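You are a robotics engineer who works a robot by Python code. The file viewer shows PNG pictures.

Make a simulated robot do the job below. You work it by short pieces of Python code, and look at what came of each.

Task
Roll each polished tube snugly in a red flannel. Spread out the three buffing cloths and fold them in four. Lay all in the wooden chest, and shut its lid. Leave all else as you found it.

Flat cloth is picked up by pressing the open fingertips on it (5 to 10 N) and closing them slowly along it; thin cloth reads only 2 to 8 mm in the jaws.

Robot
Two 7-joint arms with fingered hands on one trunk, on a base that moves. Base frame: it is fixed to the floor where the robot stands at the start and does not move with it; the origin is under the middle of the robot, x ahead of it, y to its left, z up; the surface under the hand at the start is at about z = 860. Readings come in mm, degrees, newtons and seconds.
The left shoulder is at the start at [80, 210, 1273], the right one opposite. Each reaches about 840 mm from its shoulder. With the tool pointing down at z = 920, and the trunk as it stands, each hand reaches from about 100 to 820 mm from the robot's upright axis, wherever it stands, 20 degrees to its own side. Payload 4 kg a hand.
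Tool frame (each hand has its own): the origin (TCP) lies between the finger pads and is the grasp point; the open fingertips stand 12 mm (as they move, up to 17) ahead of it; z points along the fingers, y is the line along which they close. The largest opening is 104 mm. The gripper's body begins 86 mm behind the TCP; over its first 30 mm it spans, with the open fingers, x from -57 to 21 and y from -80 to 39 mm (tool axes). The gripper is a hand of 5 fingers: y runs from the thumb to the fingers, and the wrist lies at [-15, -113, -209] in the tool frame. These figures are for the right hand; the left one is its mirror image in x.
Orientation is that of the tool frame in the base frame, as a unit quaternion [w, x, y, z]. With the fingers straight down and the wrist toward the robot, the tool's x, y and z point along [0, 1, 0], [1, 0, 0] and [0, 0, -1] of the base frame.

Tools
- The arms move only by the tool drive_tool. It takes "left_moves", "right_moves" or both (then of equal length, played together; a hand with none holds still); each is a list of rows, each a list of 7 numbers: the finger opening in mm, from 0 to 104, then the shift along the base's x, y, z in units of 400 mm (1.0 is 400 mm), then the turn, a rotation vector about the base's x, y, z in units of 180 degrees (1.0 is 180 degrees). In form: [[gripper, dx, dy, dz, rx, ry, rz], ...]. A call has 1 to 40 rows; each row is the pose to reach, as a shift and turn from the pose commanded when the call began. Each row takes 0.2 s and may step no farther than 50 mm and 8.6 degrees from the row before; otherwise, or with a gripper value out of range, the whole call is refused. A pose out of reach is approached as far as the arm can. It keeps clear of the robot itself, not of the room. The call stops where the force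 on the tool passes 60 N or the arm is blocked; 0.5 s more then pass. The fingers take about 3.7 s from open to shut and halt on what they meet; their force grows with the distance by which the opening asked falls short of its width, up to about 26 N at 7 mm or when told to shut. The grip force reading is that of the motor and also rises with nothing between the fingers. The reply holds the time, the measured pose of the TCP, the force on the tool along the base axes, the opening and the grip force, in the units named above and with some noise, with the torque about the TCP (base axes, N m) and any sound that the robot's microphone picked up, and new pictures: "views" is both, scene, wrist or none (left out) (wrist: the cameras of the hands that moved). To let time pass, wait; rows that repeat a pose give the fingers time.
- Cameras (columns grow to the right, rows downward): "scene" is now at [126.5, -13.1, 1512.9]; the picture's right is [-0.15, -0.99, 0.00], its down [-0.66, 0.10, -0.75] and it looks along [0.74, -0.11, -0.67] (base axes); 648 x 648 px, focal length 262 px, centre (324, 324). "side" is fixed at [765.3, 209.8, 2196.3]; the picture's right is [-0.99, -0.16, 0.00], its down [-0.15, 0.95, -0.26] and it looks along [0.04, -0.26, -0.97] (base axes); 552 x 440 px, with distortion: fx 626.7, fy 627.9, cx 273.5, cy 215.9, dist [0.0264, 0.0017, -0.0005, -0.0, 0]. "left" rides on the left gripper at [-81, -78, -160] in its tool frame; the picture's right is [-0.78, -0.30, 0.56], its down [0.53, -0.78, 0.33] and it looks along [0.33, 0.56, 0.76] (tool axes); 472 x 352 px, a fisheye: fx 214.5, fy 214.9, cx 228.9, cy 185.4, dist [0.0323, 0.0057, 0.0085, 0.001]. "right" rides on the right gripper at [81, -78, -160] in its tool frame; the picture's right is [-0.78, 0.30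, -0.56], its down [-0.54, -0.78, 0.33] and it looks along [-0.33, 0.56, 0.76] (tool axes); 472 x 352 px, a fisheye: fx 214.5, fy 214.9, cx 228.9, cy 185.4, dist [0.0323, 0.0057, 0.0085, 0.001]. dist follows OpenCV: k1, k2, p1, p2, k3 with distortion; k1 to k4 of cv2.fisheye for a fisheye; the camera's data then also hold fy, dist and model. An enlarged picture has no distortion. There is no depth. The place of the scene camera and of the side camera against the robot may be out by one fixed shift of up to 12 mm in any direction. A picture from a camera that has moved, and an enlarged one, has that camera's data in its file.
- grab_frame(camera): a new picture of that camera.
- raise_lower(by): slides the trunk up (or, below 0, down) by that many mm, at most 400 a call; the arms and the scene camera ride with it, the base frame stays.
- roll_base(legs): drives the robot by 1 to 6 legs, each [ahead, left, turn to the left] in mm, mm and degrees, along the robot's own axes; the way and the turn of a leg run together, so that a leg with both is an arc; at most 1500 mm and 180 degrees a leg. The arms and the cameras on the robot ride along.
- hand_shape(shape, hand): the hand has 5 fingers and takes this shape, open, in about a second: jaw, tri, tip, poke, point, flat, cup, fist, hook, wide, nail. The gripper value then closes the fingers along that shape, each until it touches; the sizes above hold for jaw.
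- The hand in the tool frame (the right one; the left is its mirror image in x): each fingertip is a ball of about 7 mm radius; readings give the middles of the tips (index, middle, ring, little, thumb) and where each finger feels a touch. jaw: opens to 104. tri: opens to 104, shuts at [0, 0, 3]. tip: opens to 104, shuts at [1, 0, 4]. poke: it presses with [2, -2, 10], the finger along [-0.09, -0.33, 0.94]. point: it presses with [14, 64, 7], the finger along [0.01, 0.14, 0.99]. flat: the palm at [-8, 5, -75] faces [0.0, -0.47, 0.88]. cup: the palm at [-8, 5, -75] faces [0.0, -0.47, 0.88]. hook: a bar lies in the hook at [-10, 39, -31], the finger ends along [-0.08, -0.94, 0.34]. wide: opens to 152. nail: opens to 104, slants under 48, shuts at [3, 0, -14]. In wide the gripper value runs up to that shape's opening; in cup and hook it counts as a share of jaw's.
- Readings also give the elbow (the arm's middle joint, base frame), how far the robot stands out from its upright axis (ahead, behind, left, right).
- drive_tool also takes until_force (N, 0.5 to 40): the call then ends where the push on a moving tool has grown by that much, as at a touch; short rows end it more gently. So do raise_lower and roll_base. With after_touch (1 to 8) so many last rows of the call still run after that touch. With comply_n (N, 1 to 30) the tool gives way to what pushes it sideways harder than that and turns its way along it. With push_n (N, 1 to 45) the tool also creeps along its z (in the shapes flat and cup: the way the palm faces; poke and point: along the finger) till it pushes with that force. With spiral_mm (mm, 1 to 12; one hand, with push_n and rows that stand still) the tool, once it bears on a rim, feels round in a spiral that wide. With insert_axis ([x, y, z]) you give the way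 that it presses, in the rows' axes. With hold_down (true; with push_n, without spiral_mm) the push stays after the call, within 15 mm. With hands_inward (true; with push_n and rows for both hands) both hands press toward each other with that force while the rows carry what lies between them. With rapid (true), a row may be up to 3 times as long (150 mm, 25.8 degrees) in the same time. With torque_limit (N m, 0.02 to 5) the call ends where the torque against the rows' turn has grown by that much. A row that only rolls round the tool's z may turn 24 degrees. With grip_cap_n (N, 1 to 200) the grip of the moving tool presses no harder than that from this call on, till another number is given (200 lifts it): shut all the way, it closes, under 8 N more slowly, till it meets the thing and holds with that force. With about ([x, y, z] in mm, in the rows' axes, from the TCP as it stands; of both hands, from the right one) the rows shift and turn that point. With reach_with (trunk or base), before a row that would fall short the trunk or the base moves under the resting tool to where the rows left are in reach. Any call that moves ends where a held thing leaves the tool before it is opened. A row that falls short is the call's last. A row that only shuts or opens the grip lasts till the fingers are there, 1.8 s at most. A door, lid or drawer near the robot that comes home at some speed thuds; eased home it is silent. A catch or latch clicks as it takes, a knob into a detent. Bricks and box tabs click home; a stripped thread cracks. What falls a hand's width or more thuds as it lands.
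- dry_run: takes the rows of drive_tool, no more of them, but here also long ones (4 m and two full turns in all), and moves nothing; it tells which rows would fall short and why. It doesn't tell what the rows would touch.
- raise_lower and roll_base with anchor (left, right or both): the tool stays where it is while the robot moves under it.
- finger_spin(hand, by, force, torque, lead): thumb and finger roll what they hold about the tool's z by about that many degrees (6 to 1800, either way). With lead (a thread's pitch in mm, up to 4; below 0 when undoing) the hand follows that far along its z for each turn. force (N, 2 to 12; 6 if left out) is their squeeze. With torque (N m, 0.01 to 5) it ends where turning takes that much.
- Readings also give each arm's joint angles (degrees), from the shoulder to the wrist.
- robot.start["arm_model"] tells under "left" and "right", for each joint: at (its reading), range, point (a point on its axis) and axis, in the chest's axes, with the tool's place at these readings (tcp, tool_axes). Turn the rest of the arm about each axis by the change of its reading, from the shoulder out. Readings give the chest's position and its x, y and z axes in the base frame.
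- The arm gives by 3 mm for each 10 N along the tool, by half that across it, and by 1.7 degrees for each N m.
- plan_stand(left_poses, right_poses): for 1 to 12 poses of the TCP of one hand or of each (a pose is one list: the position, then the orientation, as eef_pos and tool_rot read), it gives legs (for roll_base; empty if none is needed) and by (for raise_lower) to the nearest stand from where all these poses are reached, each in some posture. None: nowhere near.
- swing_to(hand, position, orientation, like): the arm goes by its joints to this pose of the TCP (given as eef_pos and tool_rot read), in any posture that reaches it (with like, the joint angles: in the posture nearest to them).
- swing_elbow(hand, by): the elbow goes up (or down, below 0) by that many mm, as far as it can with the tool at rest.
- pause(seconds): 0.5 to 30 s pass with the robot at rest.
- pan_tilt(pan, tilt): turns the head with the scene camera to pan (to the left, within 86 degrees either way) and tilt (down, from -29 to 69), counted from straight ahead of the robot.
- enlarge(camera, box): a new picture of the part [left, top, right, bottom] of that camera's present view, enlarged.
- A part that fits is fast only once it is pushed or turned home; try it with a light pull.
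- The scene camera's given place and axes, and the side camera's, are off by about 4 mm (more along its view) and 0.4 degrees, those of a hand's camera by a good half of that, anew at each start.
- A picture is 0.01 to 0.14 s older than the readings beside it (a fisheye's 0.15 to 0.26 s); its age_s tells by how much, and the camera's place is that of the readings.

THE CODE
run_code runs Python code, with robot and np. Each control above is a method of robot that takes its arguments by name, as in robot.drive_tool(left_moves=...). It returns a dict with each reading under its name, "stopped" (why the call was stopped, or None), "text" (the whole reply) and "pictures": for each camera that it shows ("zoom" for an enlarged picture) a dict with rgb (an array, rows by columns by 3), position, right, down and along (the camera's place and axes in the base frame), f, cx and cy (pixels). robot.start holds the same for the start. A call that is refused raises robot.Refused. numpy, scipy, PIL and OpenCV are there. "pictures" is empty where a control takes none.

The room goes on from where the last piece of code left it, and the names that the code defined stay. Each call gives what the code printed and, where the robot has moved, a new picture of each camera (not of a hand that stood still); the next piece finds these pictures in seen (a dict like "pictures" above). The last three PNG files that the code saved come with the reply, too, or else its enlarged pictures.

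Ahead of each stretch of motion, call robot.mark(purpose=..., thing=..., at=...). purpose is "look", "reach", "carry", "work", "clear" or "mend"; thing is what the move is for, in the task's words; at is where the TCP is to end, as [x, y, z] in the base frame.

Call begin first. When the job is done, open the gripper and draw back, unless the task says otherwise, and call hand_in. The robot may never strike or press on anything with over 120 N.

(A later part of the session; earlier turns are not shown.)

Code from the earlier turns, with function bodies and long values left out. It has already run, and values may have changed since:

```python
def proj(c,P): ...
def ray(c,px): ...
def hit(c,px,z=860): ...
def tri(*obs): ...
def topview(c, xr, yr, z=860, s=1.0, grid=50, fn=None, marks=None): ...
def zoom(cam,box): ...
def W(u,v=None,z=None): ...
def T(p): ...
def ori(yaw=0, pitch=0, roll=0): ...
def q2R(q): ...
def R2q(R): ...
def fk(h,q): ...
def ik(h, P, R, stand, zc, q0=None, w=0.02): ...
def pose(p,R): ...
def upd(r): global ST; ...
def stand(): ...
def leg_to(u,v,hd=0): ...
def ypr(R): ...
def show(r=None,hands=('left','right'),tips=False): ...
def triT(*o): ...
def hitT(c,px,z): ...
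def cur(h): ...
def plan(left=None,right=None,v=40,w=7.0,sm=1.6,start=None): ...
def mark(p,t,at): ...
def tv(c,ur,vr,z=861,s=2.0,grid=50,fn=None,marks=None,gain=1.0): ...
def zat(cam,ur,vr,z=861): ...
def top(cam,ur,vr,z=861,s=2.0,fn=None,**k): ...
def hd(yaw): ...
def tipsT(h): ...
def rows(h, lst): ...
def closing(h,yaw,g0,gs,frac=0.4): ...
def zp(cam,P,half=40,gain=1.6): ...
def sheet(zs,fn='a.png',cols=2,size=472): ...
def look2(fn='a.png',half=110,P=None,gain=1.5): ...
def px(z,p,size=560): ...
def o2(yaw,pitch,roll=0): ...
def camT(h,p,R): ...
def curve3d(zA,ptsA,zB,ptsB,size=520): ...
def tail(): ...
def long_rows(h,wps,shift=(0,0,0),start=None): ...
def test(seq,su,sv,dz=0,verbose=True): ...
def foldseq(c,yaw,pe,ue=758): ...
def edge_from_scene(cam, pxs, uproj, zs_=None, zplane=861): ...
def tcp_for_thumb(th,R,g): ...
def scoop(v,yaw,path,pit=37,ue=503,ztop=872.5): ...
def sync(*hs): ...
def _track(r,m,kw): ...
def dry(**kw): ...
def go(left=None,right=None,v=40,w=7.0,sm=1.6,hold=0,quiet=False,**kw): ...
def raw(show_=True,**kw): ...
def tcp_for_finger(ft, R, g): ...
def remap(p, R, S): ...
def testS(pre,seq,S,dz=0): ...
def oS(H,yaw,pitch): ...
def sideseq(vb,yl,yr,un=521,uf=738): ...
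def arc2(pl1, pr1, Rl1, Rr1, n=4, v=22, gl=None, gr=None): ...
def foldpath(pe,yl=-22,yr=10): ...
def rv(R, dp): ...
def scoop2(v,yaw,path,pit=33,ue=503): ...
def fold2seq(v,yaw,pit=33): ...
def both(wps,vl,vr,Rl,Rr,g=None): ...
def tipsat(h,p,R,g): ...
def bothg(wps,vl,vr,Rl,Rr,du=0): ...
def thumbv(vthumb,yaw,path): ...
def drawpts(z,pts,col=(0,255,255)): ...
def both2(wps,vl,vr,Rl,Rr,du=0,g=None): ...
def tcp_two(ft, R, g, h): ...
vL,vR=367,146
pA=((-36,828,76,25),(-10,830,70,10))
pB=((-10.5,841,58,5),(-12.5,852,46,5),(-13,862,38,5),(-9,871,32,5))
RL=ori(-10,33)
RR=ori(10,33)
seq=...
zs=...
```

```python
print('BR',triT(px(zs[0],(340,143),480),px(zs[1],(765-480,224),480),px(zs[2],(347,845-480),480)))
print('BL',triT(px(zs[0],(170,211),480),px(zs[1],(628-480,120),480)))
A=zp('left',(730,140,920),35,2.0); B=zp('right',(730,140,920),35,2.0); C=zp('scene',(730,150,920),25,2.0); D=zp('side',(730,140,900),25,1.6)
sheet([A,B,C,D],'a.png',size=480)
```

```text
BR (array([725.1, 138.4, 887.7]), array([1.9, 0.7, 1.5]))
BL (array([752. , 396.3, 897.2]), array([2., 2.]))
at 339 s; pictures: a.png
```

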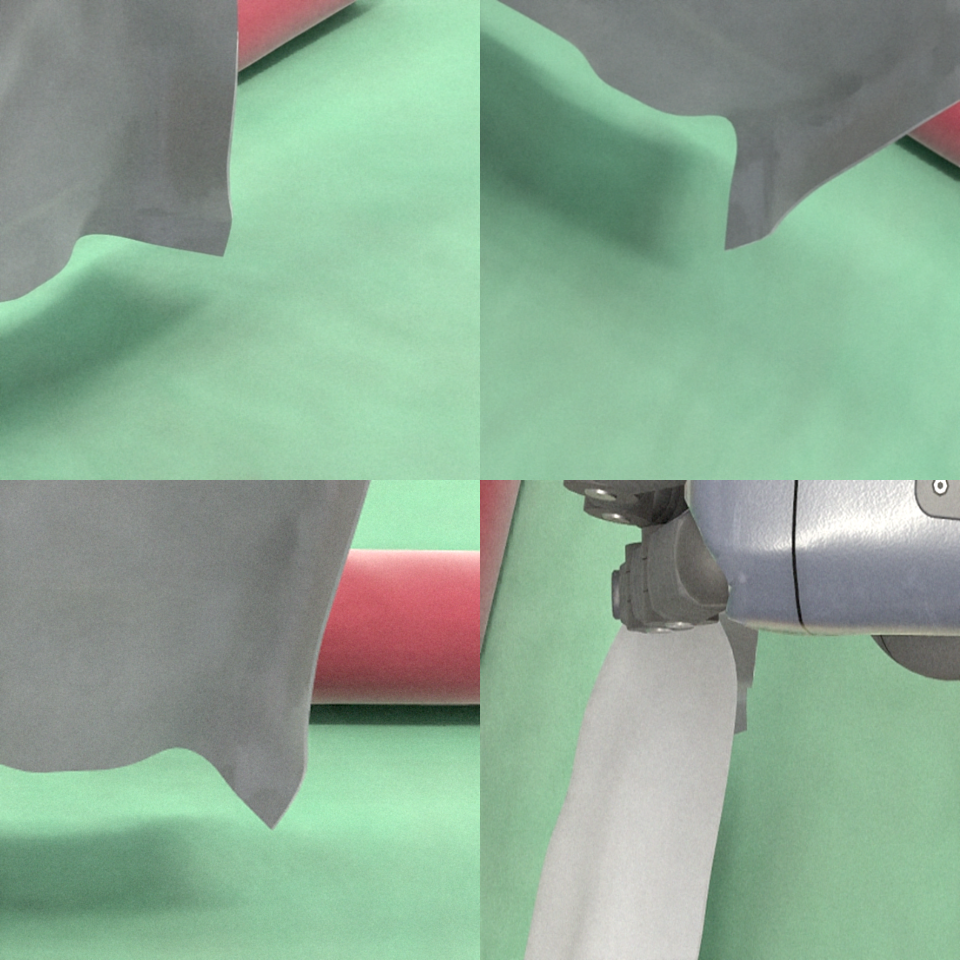

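```python
pth=[(783,-24,1160,25,14),(770,-21,1146,25,8),(750,-12,1137,25,10),(722,-3,1120,25,14),(657,0,1060,26,22),(567,0,970,28,22),(519,0,908,30,16)]
seq=dict(left=[((u,366+dv,z),ori(-10,p),None,s) for u,dv,z,p,s in pth],right=[((u,147+dv,z),ori(10,p),None,s) for u,dv,z,p,s in pth])
mark('work','grey buffing cloth',(519,366,908))
dry(**seq,sm=1.2)
go(**seq,sm=1.2)
z1=top('scene',(440,900),(60,500),z=862,s=2.2,fn='b.png',gain=1.5)
top('side',(440,900),(60,500),z=862,s=2.0,fn='c.png',gain=1.5)
```

```text
27 rows: every row is in reach
t 345.0 stopped None stand [ 71.6 254.8   0. ] chest z 1275.3
  left T [519.8 365.6 906.9] ypr [-9.8 29.6  0.1] F [-1.9 -0.4 -1. ] open 0.0 gf 17.6 elb [  78.  588. 1009.] q [-63. -24.  31. 112. -31. -34.  48.]
  right T [519.6 146.8 907.7] ypr [10.1 29.8 -0.2] F [ 0.4  0.9 -0.9] open 0.0 gf 17.8 elb [  27.   48. 1001.] q [  2. -20. -13. 112.  -4. -26.  -1.]
  | left joints allow a turn about the tool's z of: [50.0, -290.0]
  | right joints allow a turn about the tool's z of: [20.0, -130.0]
at 345 s; pictures: scene, right, left, side, b.png, c.png
```

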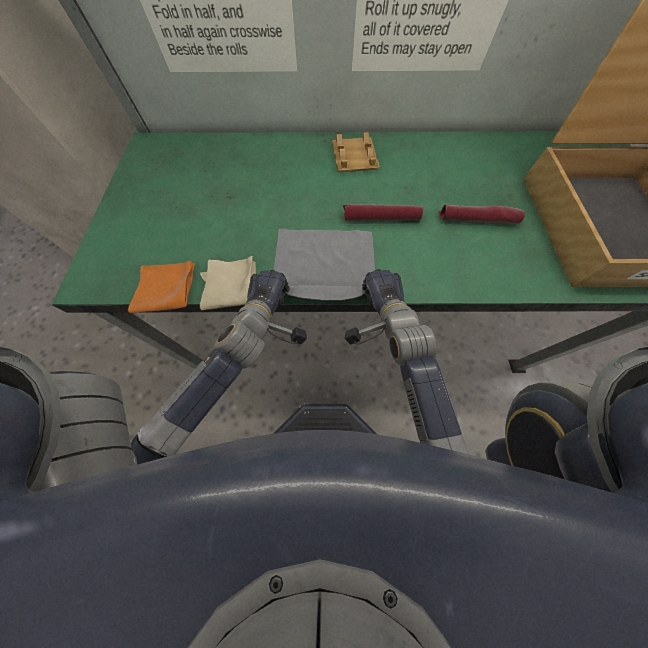

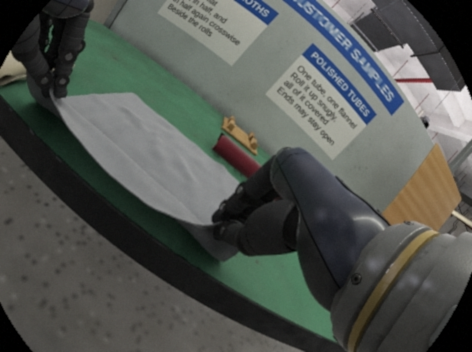

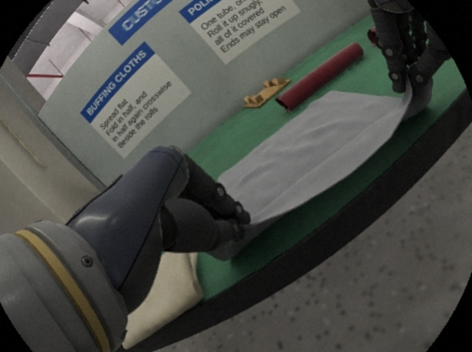

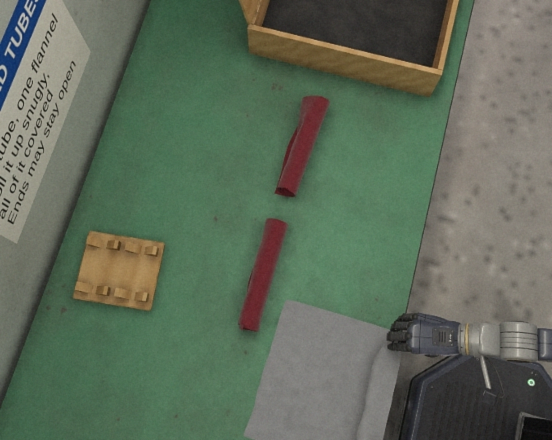

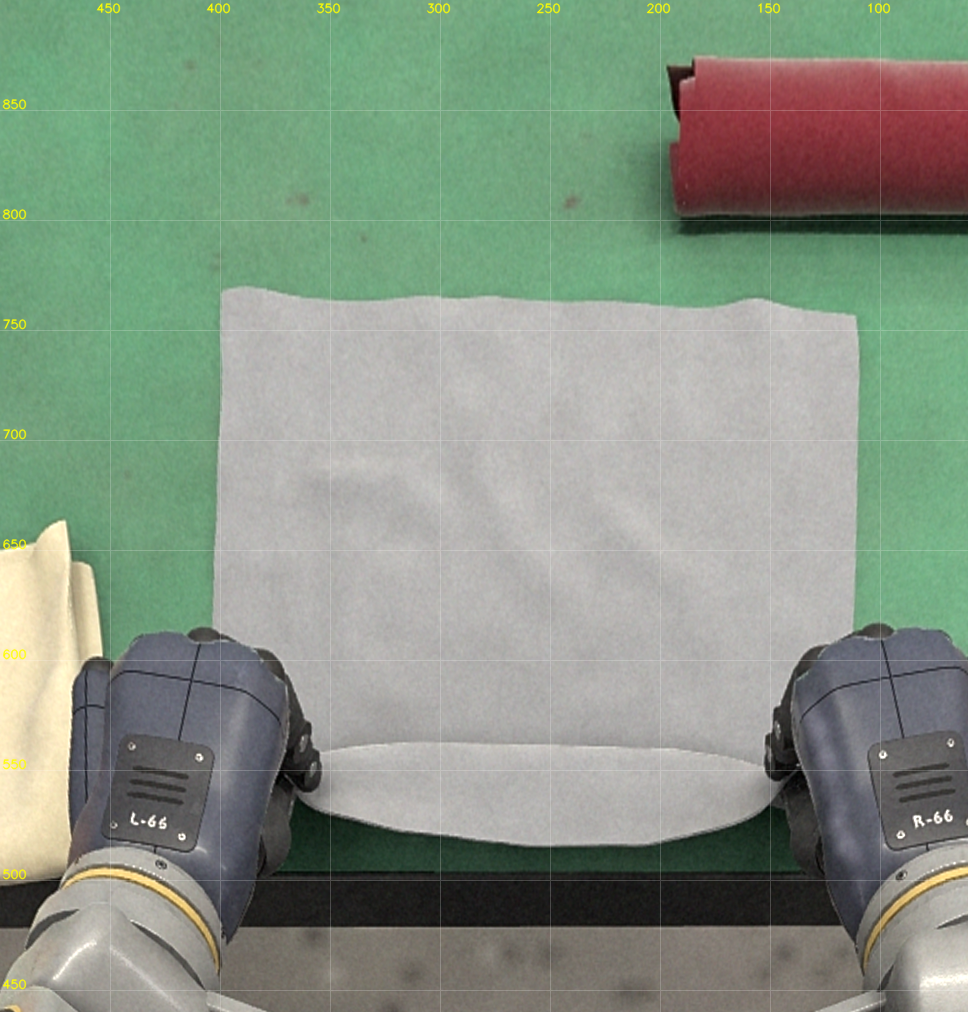

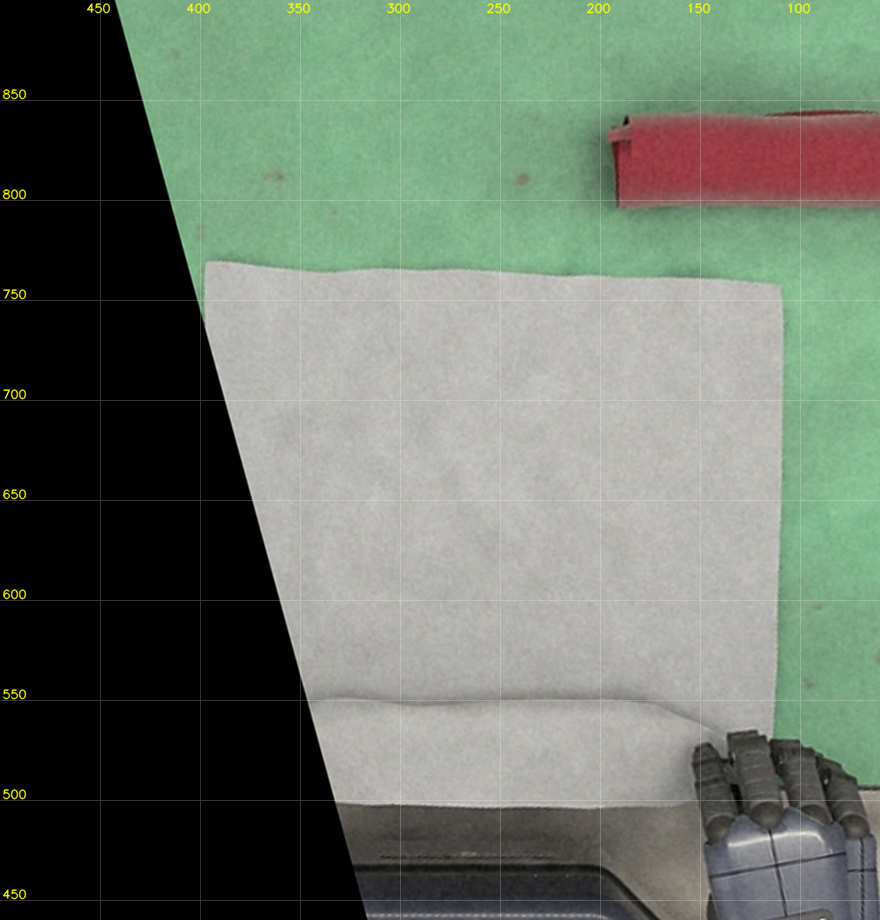

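```python
seq=dict(left=[((503,366,884),ori(-10,32),None,12),((496,366,874),ori(-10,33),None,8)],right=[((500,147,884),ori(10,32),None,12),((493,147,874),ori(10,33),None,8)])
mark('work','grey buffing cloth',(496,366,874))
dry(**seq,sm=1.2)
go(**seq,sm=1.2,hold=2)
z1=top('scene',(440,900),(60,500),z=862,s=2.2,fn='b.png',gain=1.5)
look2('a.png',110,P=(520,256,865))
```

```text
6 rows: every row is in reach
t 346.6 stopped None stand [ 71.6 254.8   0. ] chest z 1274.8
  left T [497.3 366.  873.8] ypr [-9.9 32.8  0.1] F [ 0.6 -1.1 -1.5] open 0.0 gf 17.5 elb [  48.  587. 1018.] q [-52. -28.  18. 107. -54. -26.  69.]
  right T [493.7 146.7 874.3] ypr [10.1 32.9  0.1] F [-0.9  0.5 -0.7] open 0.0 gf 17.7 elb [  -5.   47. 1017.] q [  1. -27. -11. 108.  -3. -11.  -2.]
  | left_mean force: [0.25, -1.31, -1.56]
  | right_mean force: [-0.64, 0.78, -0.68]
  | left joints allow a turn about the tool's z of: [50.0, -160.0]
  | right joints allow a turn about the tool's z of: [10.0, -70.0]
at 347 s; pictures: scene, right, left, side, b.png, a.png
```

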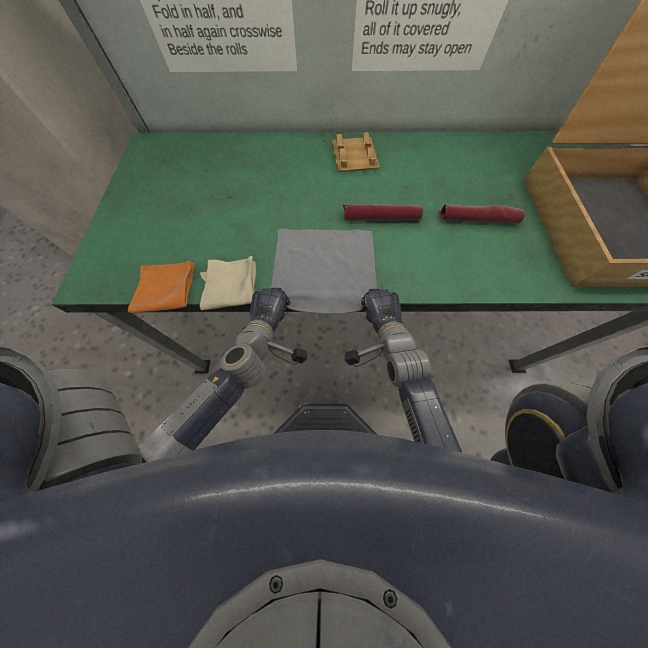

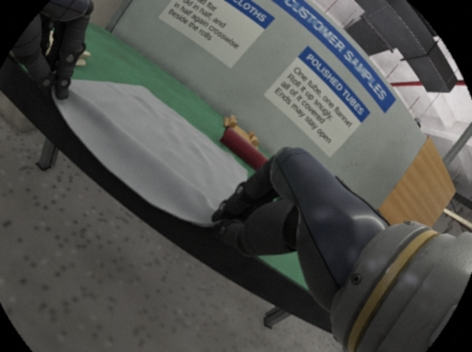

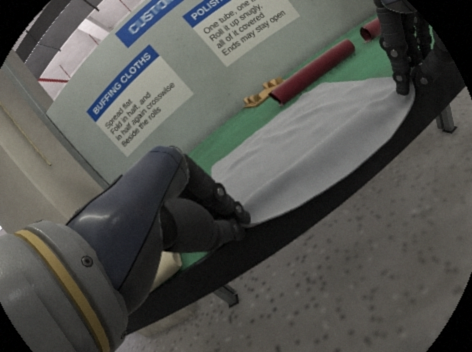

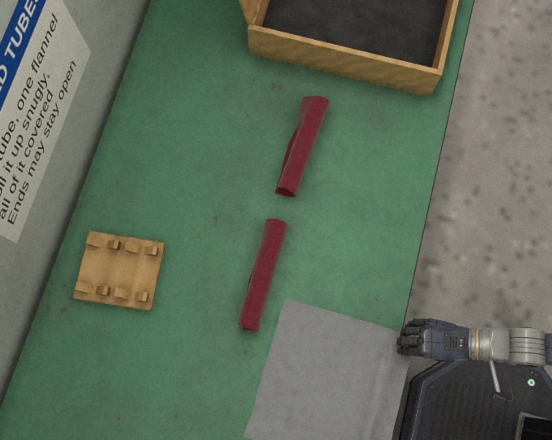

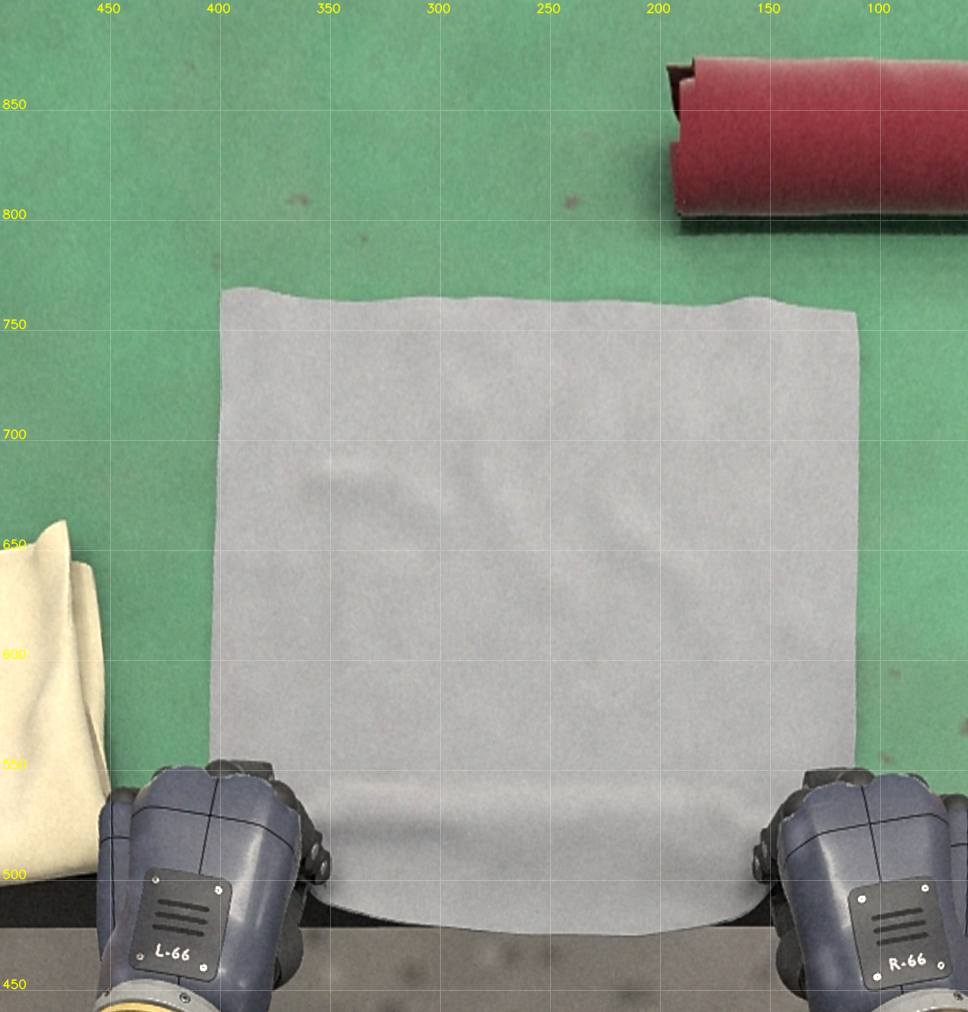

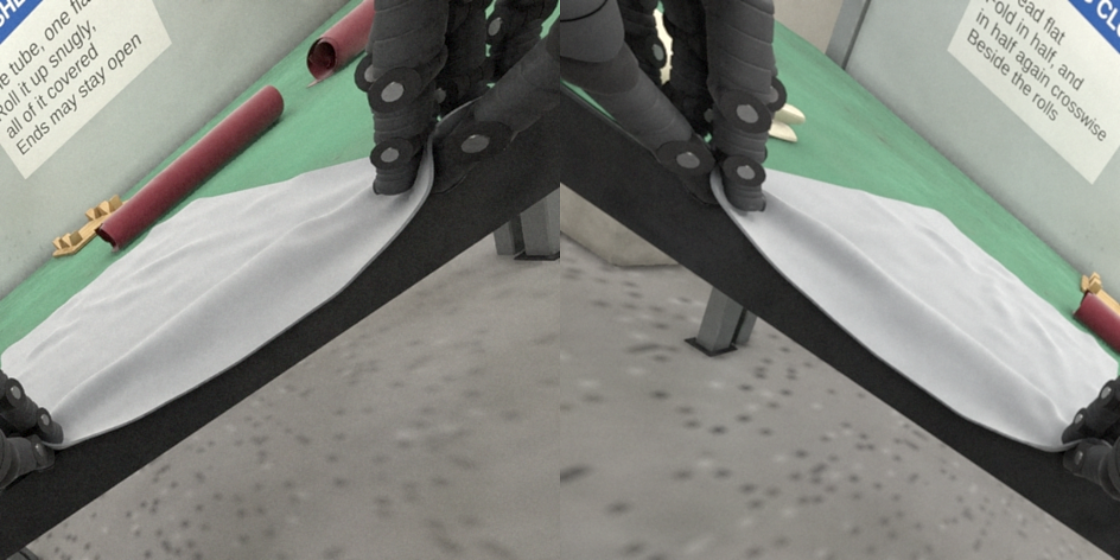

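```python
am=robot.start['arm_model']; 
try: print([j['range'] for j in am['left']['joints']])
except Exception as e: print(am['left'])
VB=350
S=(260,VB-420,57)
for ph in (10,15,20):
    seq=dict(left=[((506,364.5,915),ori(-10,28),None,14),((560,363.5,1050),ori(-10,ph+3),None,28),((600,363.5,1182),ori(-10,ph),None,28)],
             right=[((504,148,915),ori(10,28),None,14),((560,149,1050),ori(10,ph+3),None,28),((600,149,1182),ori(10,ph),None,28)])
    pre={h:[(w_[0],w_[1]) for w_ in seq[h]] for h in seq}
    sq=dict(left=[((520,VB+35,1150),oS(90,-25,ph)),((520,VB-100,1045),oS(90,-25,ph)),((520,VB-188,990),oS(90,-25,ph)),((520,VB-138,987),oS(90,-25,0)),((520,VB-80,948),oS(90,-22,-24)),((520,VB-25,888),oS(90,-22,-40))],
        right=[((735,VB+35,1150),oS(90,5,ph)),((735,VB-100,1045),oS(90,5,ph)),((735,VB-188,990),oS(90,5,ph)),((735,VB-138,987),oS(90,10,0)),((735,VB-80,948),oS(90,10,-24)),((735,VB-25,888),oS(90,10,-40))])
    print(ph,testS(pre,sq,S))
```

```text
{'at': [60.01, 52.81, -60.37, 118.77, 41.21, -98.34, 29.23], 'range': [[-107.0, 107.0], [-66.0, 124.0], [-147.0, 147.0], [2.0, 147.0], [-164.0, 164.0], [-115.0, 115.0], [-172.0, 172.0]], 'point': [[76.8, 209.5, 70.4], [76.9, 209.6, 0.4], [112.9, 271.7, -53.9], [178.8, 420.2, -188.5], [220.5, 363.1, -120.6], [342.4, 263.8, 9.5], [384.8, 263.9, -46.2]], 'axis': [[-0.0024, -0.0003, 1.0], [0.8661, -0.4999, 0.0019], [-0.3997, -0.6902, 0.6032], [0.1672, -0.7019, -0.6924], [-0.5976, 0.4864, -0.6374], [-0.3908, -0.8709, -0.2981], [-0.606, -0.0004, 0.7955]], 'slides': [False, False, False, False, False, False, False], 'tcp': [456.9, 249.0, -199.2], 'tool_axes': [[0.0027, 1.0, 0.0025], [1.0, -0.0027, 0.0053], [0.0053, 0.0025, -1.0]]}
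10 every row is in reach
15 every row is in reach
20 every row is in reach
at 347 s; pictures: scene, side
```

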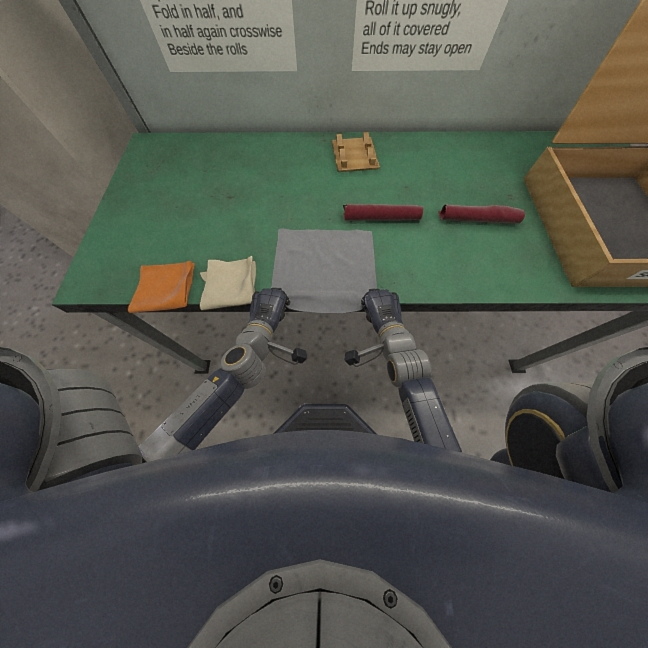

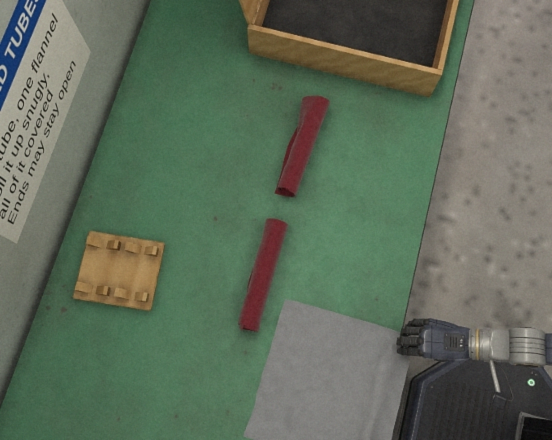

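```python
ph=12
seq=dict(left=[((506,364.5,915),ori(-10,28),None,14),((560,363.5,1050),ori(-10,ph+3),None,28),((610,363.5,1188),ori(-10,ph),None,28)],
         right=[((504,148,915),ori(10,28),None,14),((560,149,1050),ori(10,ph+3),None,28),((610,149,1188),ori(10,ph),None,28)])
mark('work','grey buffing cloth',(610,363.5,1188))
dry(**seq); go(**seq)
zs=[zp('left',(610,256,1080),130),zp('right',(610,256,1080),130),zp('scene',(610,256,1050),100),zp('side',(610,256,1100),90)]; sheet(zs,'a.png',size=480)
```

```text
16 rows: every row is in reach
t 350.4 stopped None stand [ 71.6 254.8   0. ] chest z 1274.7
  left T [ 611.4  363.5 1187.4] ypr [-9.9 12.2  0.2] F [-1.4 -0.5 -0.4] open 0.0 gf 17.7 elb [ 334.  286. 1122.] q [ -42.   62.   37.  106.  -30. -103.  -27.]
  right T [ 611.4  148.5 1188.1] ypr [ 9.9 11.9  0.2] F [-0.5  0.8 -1.1] open 0.0 gf 18.0 elb [ 384.   42. 1086.] q [   0.   55.  -13.  106.   10. -110.   10.]
  | left joints allow a turn about the tool's z of: [80.0, -140.0]
  | right joints allow a turn about the tool's z of: [50.0, -160.0]
at 350 s; pictures: scene, right, left, side, a.png
```

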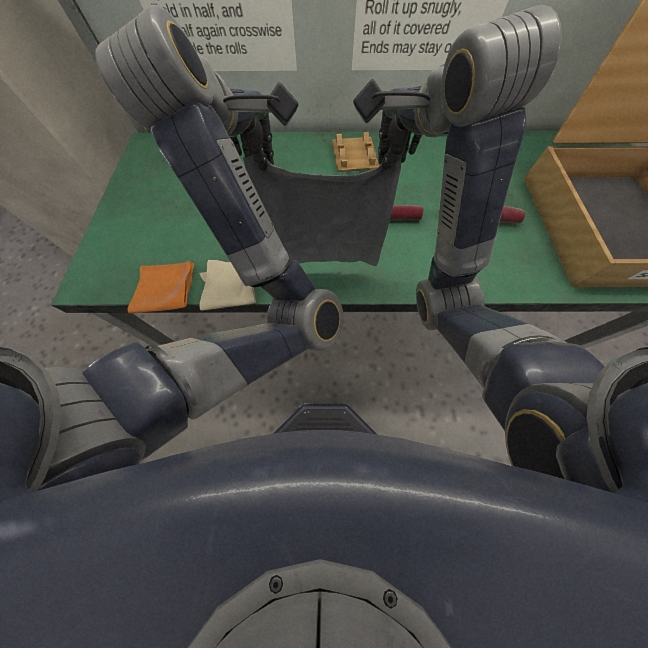

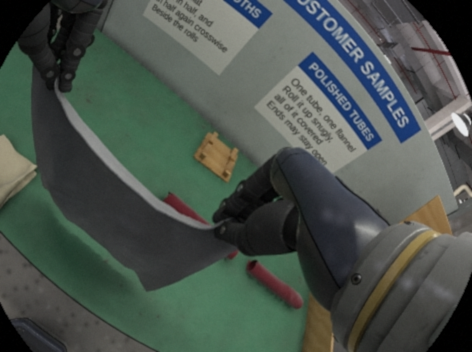

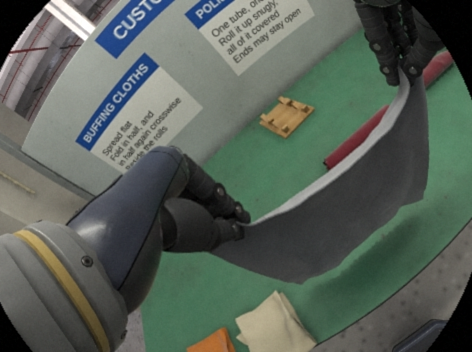

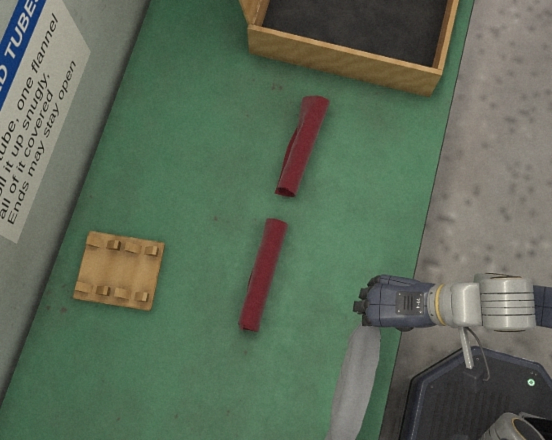

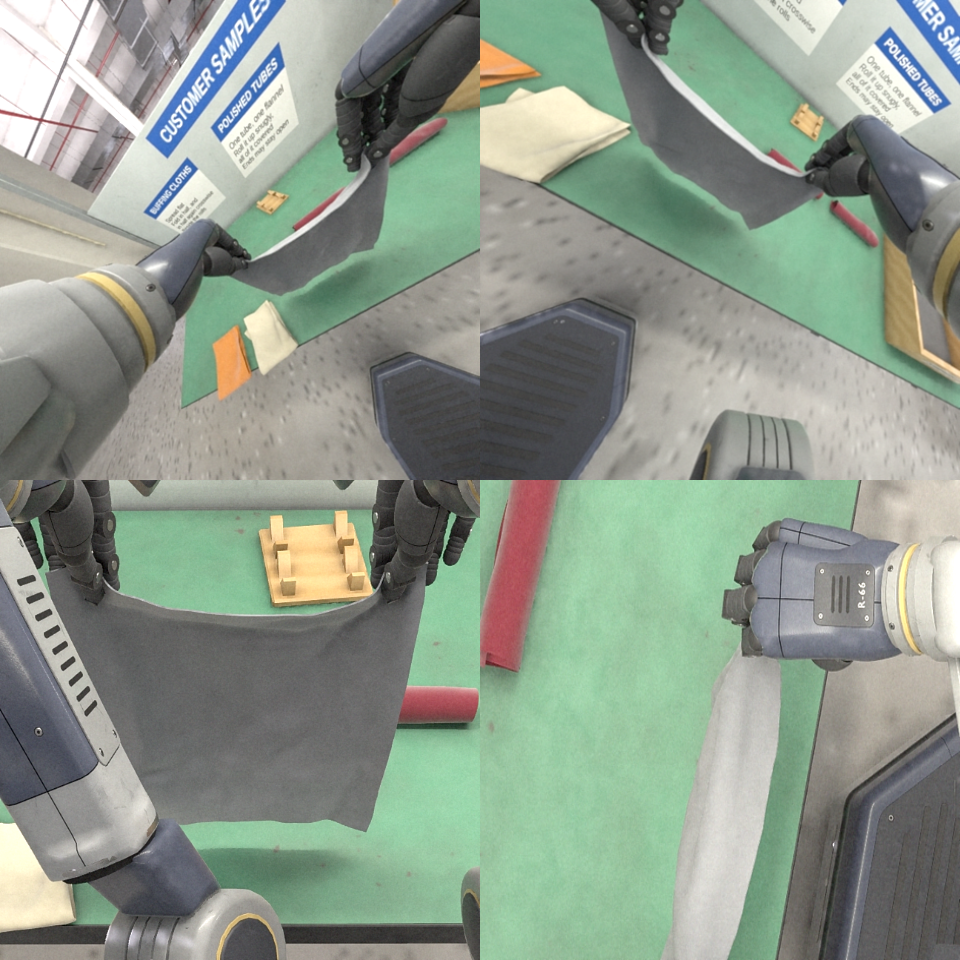

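```python
cl,cr=seen['left'],seen['right']
print('BR',triT((cl,(424,198)),(cr,(146,291)),px(zs[2],(366,831-480),480)))
print('BL',triT((cl,(300,284)),(cr,(44,186))))
mark('work','grey buffing cloth',(518,VB+40,1156))
r=upd(robot.roll_base(legs=[leg_to(*S)])); sync(); show()
sq=arc2((517,VB+42,1158),(732,VB+42,1158),oS(90,-25,ph),oS(90,5,ph),v=16)
dry(**sq)
```

```text
BR (array([588.5, 120.8, 920.2]), array([1.7, 2.7, 1.2]))
BL (array([622.5, 406. , 904.9]), array([0.3, 0.3]))
t 353.6 stopped None stand [256.9 -64.2  56.8] chest z 1274.7
  left T [ 466.1  445.  1187.2] ypr [46.7 12.2  0.1] F [ 1.  -0.1 -0.9] open 0.0 gf 18.3 elb [ 378.  170. 1122.] q [ -42.   62.   37.  106.  -30. -103.  -27.]
  right T [ 645.2  326.5 1188.5] ypr [66.4 12.   0.1] F [-0.4 -0.4 -0.7] open 0.0 gf 18.1 elb [ 609.   77. 1086.] q [   0.   55.  -13.  106.   10. -110.   10.]
9 rows: every row is in reach
at 354 s; pictures: scene, right, left, side
```

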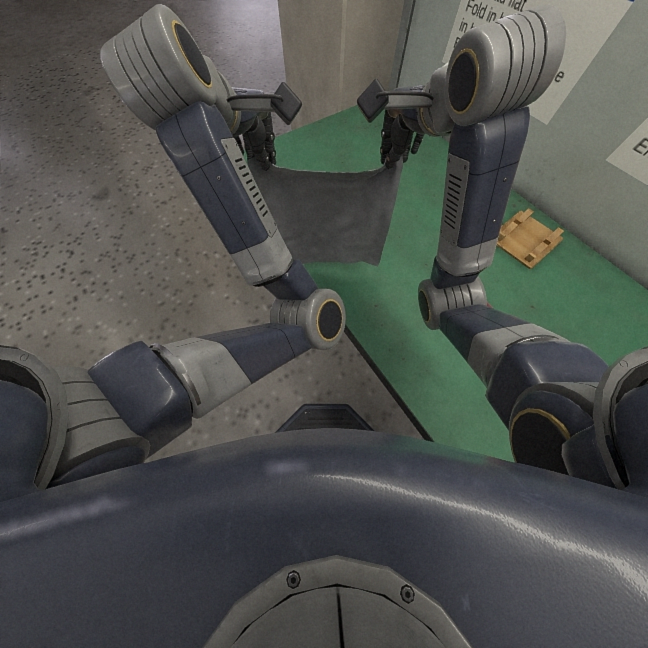

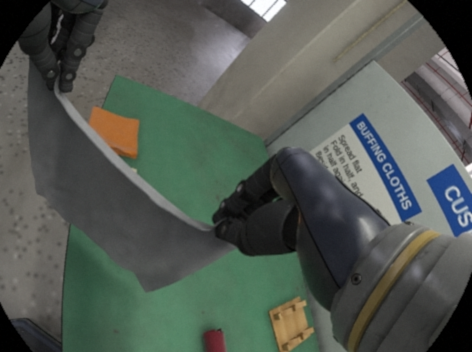

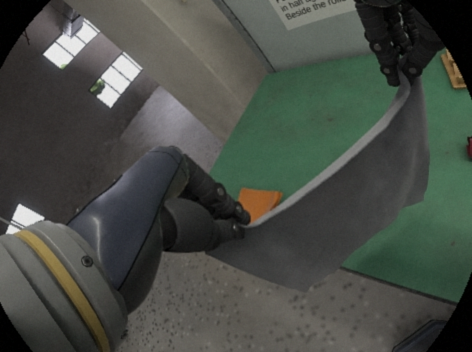

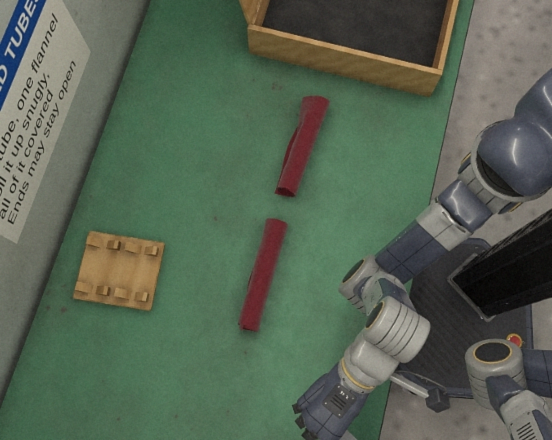

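```python
uL,uR=523,738
sq=arc2((uL+14,376,1164),(uR+14,376,1164),oS(90,-25,ph),oS(90,5,ph),v=16)
pth=[(11,359,1146,8),(6,339,1137,10),(1,310,1120,14),(0,245,1060,22),(0,172,993,20)]
sq['left']+=[((uL+du,v_,z_),oS(90,-25,ph),None,s_) for du,v_,z_,s_ in pth]
sq['right']+=[((uR+du,v_,z_),oS(90,5,ph),None,s_) for du,v_,z_,s_ in pth]
mark('work','grey buffing cloth',(uL,172,993))
dry(**sq,sm=1.2)
go(**{h:sq[h][:4] for h in sq},sm=1.2,hold=2)
go(**{h:sq[h][4:] for h in sq},sm=1.2)
top('scene',(420,900),(60,540),s=2.0,fn='b.png',gain=1.5)
top('side',(420,900),(60,540),s=2.0,fn='c.png',gain=1.5)
look2('a.png',130,P=(633,280,880))
```

```text
26 rows: every row is in reach
t 356.7 stopped None stand [257.1 -64.3  56.8] chest z 1274.7
  left T [ 537.   374.9 1163.8] ypr [65.3 11.   5.3] F [ 0.5 -0.2 -2.3] open 0.0 gf 17.7 elb [ 367.  108. 1097.] q [-57.  57.  25.  95. -55. -98.   7.]
  right T [ 753.1  375.3 1164. ] ypr [94.9 12.2 -0.9] F [-1.4 -0.3 -0.2] open 0.0 gf 17.8 elb [ 657.   66. 1117.] q [ 11.  62.  -4.  74.  37. -95. -29.]
  | left_mean force: [-0.08, -0.24, -2.39]
  | right_mean force: [-1.62, -1.01, -0.58]
  | left joints allow a turn about the tool's z of: [120.0, -100.0]
  | right joints allow a turn about the tool's z of: [150.0, -70.0]
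t 360.8 stopped None stand [257.1 -64.3  56.8] chest z 1274.8
  left T [523.2 170.9 993. ] ypr [65.3 11.2  5.3] F [ 1.5 -1.3 -0.4] open 0.0 gf 18.0 elb [220.  50. 997.] q [ -88.   26.   22.   99.  -59. -102.   49.]
  right T [738.7 171.  993.4] ypr [94.9 12.2 -0.9] F [-0.9 -1.2 -0.2] open 0.0 gf 18.0 elb [548. -76. 986.] q [  29.   20.    3.  106.   45. -100.  -53.]
  | left joints allow a turn about the tool's z of: [120.0, -140.0]
  | right joints allow a turn about the tool's z of: [120.0, -170.0]
at 361 s; pictures: scene, right, left, side, b.png, c.png, a.png
```

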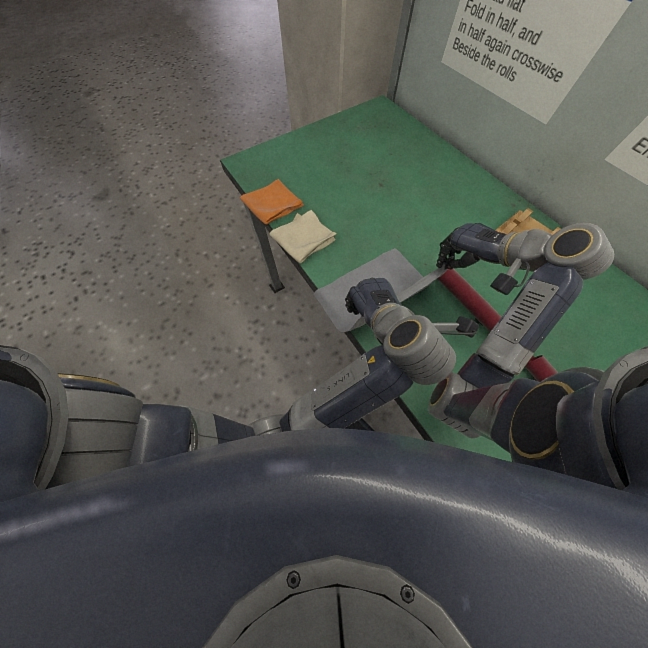

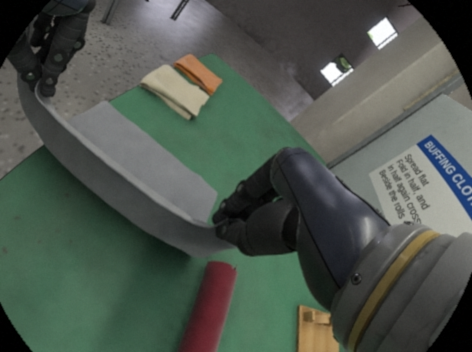

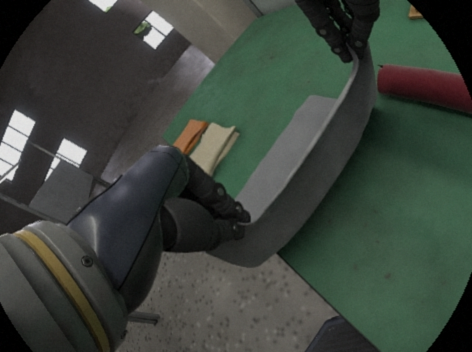

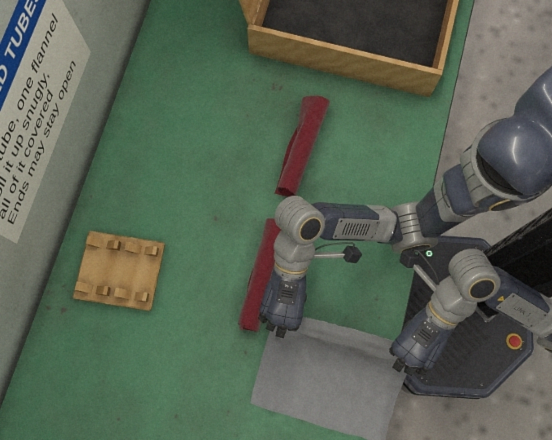

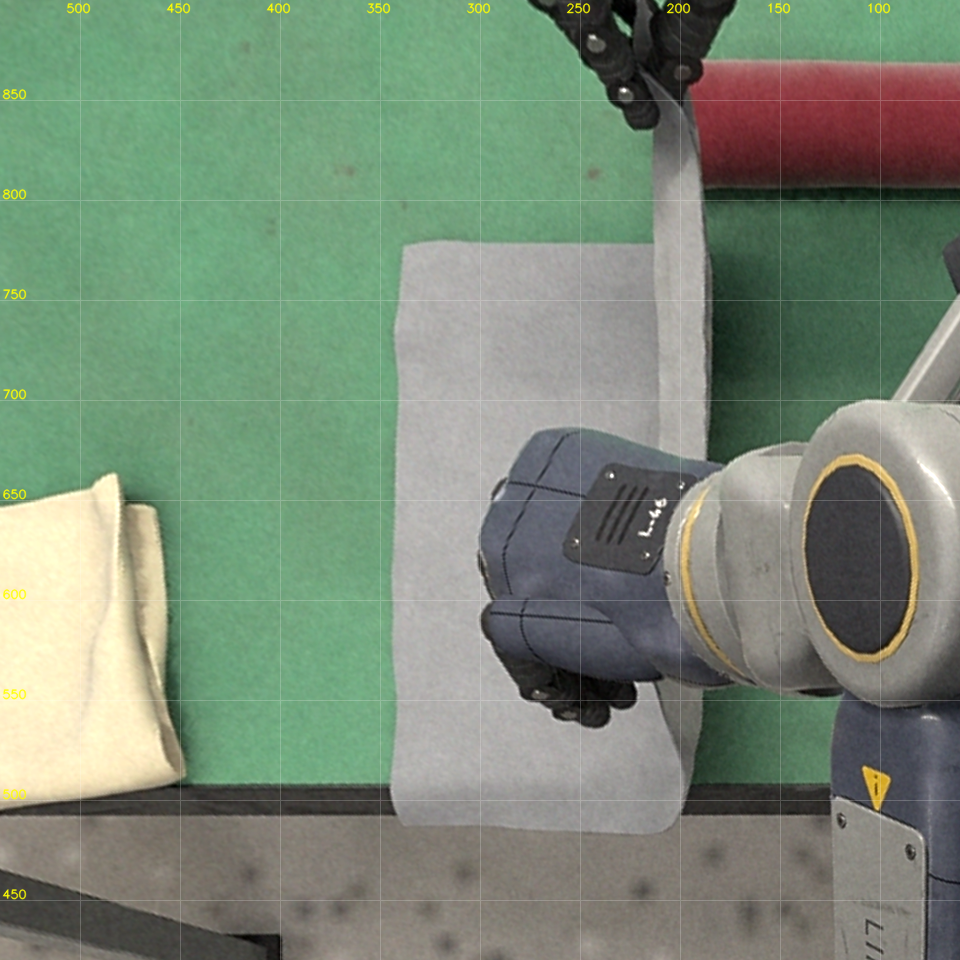

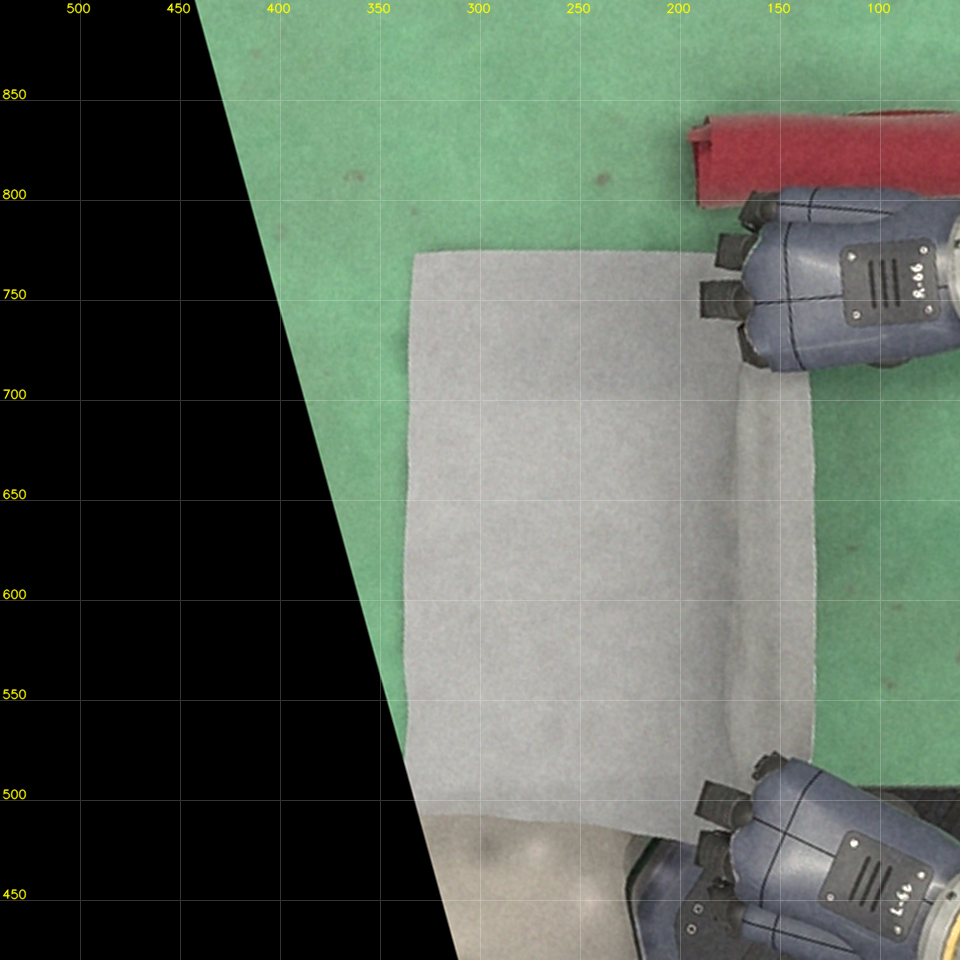

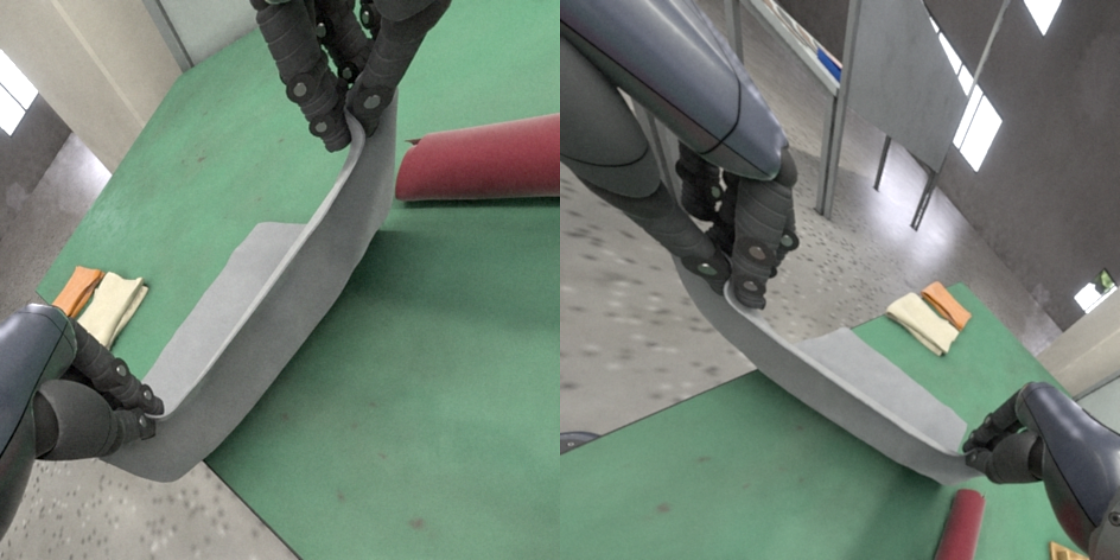

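```python
sq=dict(left=[((522,196,985),oS(90,-25,-2),None,16),((521,254,945),oS(90,-22,-24),None,16),((521,303,892),oS(90,-22,-40),None,12)],
        right=[((738,196,987),oS(90,10,-2),None,16),((738,255,946),oS(90,10,-24),None,16),((739,303,892),oS(90,10,-40),None,12)])
mark('work','grey buffing cloth',sq['left'][-1][0])
dry(**sq)
go(**sq)
top('scene',(420,900),(60,540),s=2.0,fn='b.png',gain=1.5)
top('side',(420,900),(60,540),s=2.0,fn='c.png',gain=1.5,z=870)
look2('a.png',110,P=(633,300,875))
```

```text
15 rows: every row is in reach
t 364.3 stopped None stand [257.1 -64.3  56.8] chest z 1274.8
  left T [520.6 302.1 892.5] ypr [ 72.8 -37.9 -14.1] F [ 2.9 -1.5  1. ] open 0.0 gf 17.7 elb [ 304.  116. 1033.] q [-52.  39.  50.  78. -16. -99.  20.]
  right T [739.4 302.6 891.9] ypr [ 97.7 -39.3   6.6] F [ 1.  -3.3 -1.3] open 0.0 gf 17.6 elb [ 632.   84. 1112.] q [  4.  61. -17.  29.  19. -94. -37.]
  | left joints allow a turn about the tool's z of: [120.0, -90.0]
  | right joints allow a turn about the tool's z of: [100.0, -10.0]
at 364 s; pictures: scene, right, left, side, b.png, c.png, a.png
```

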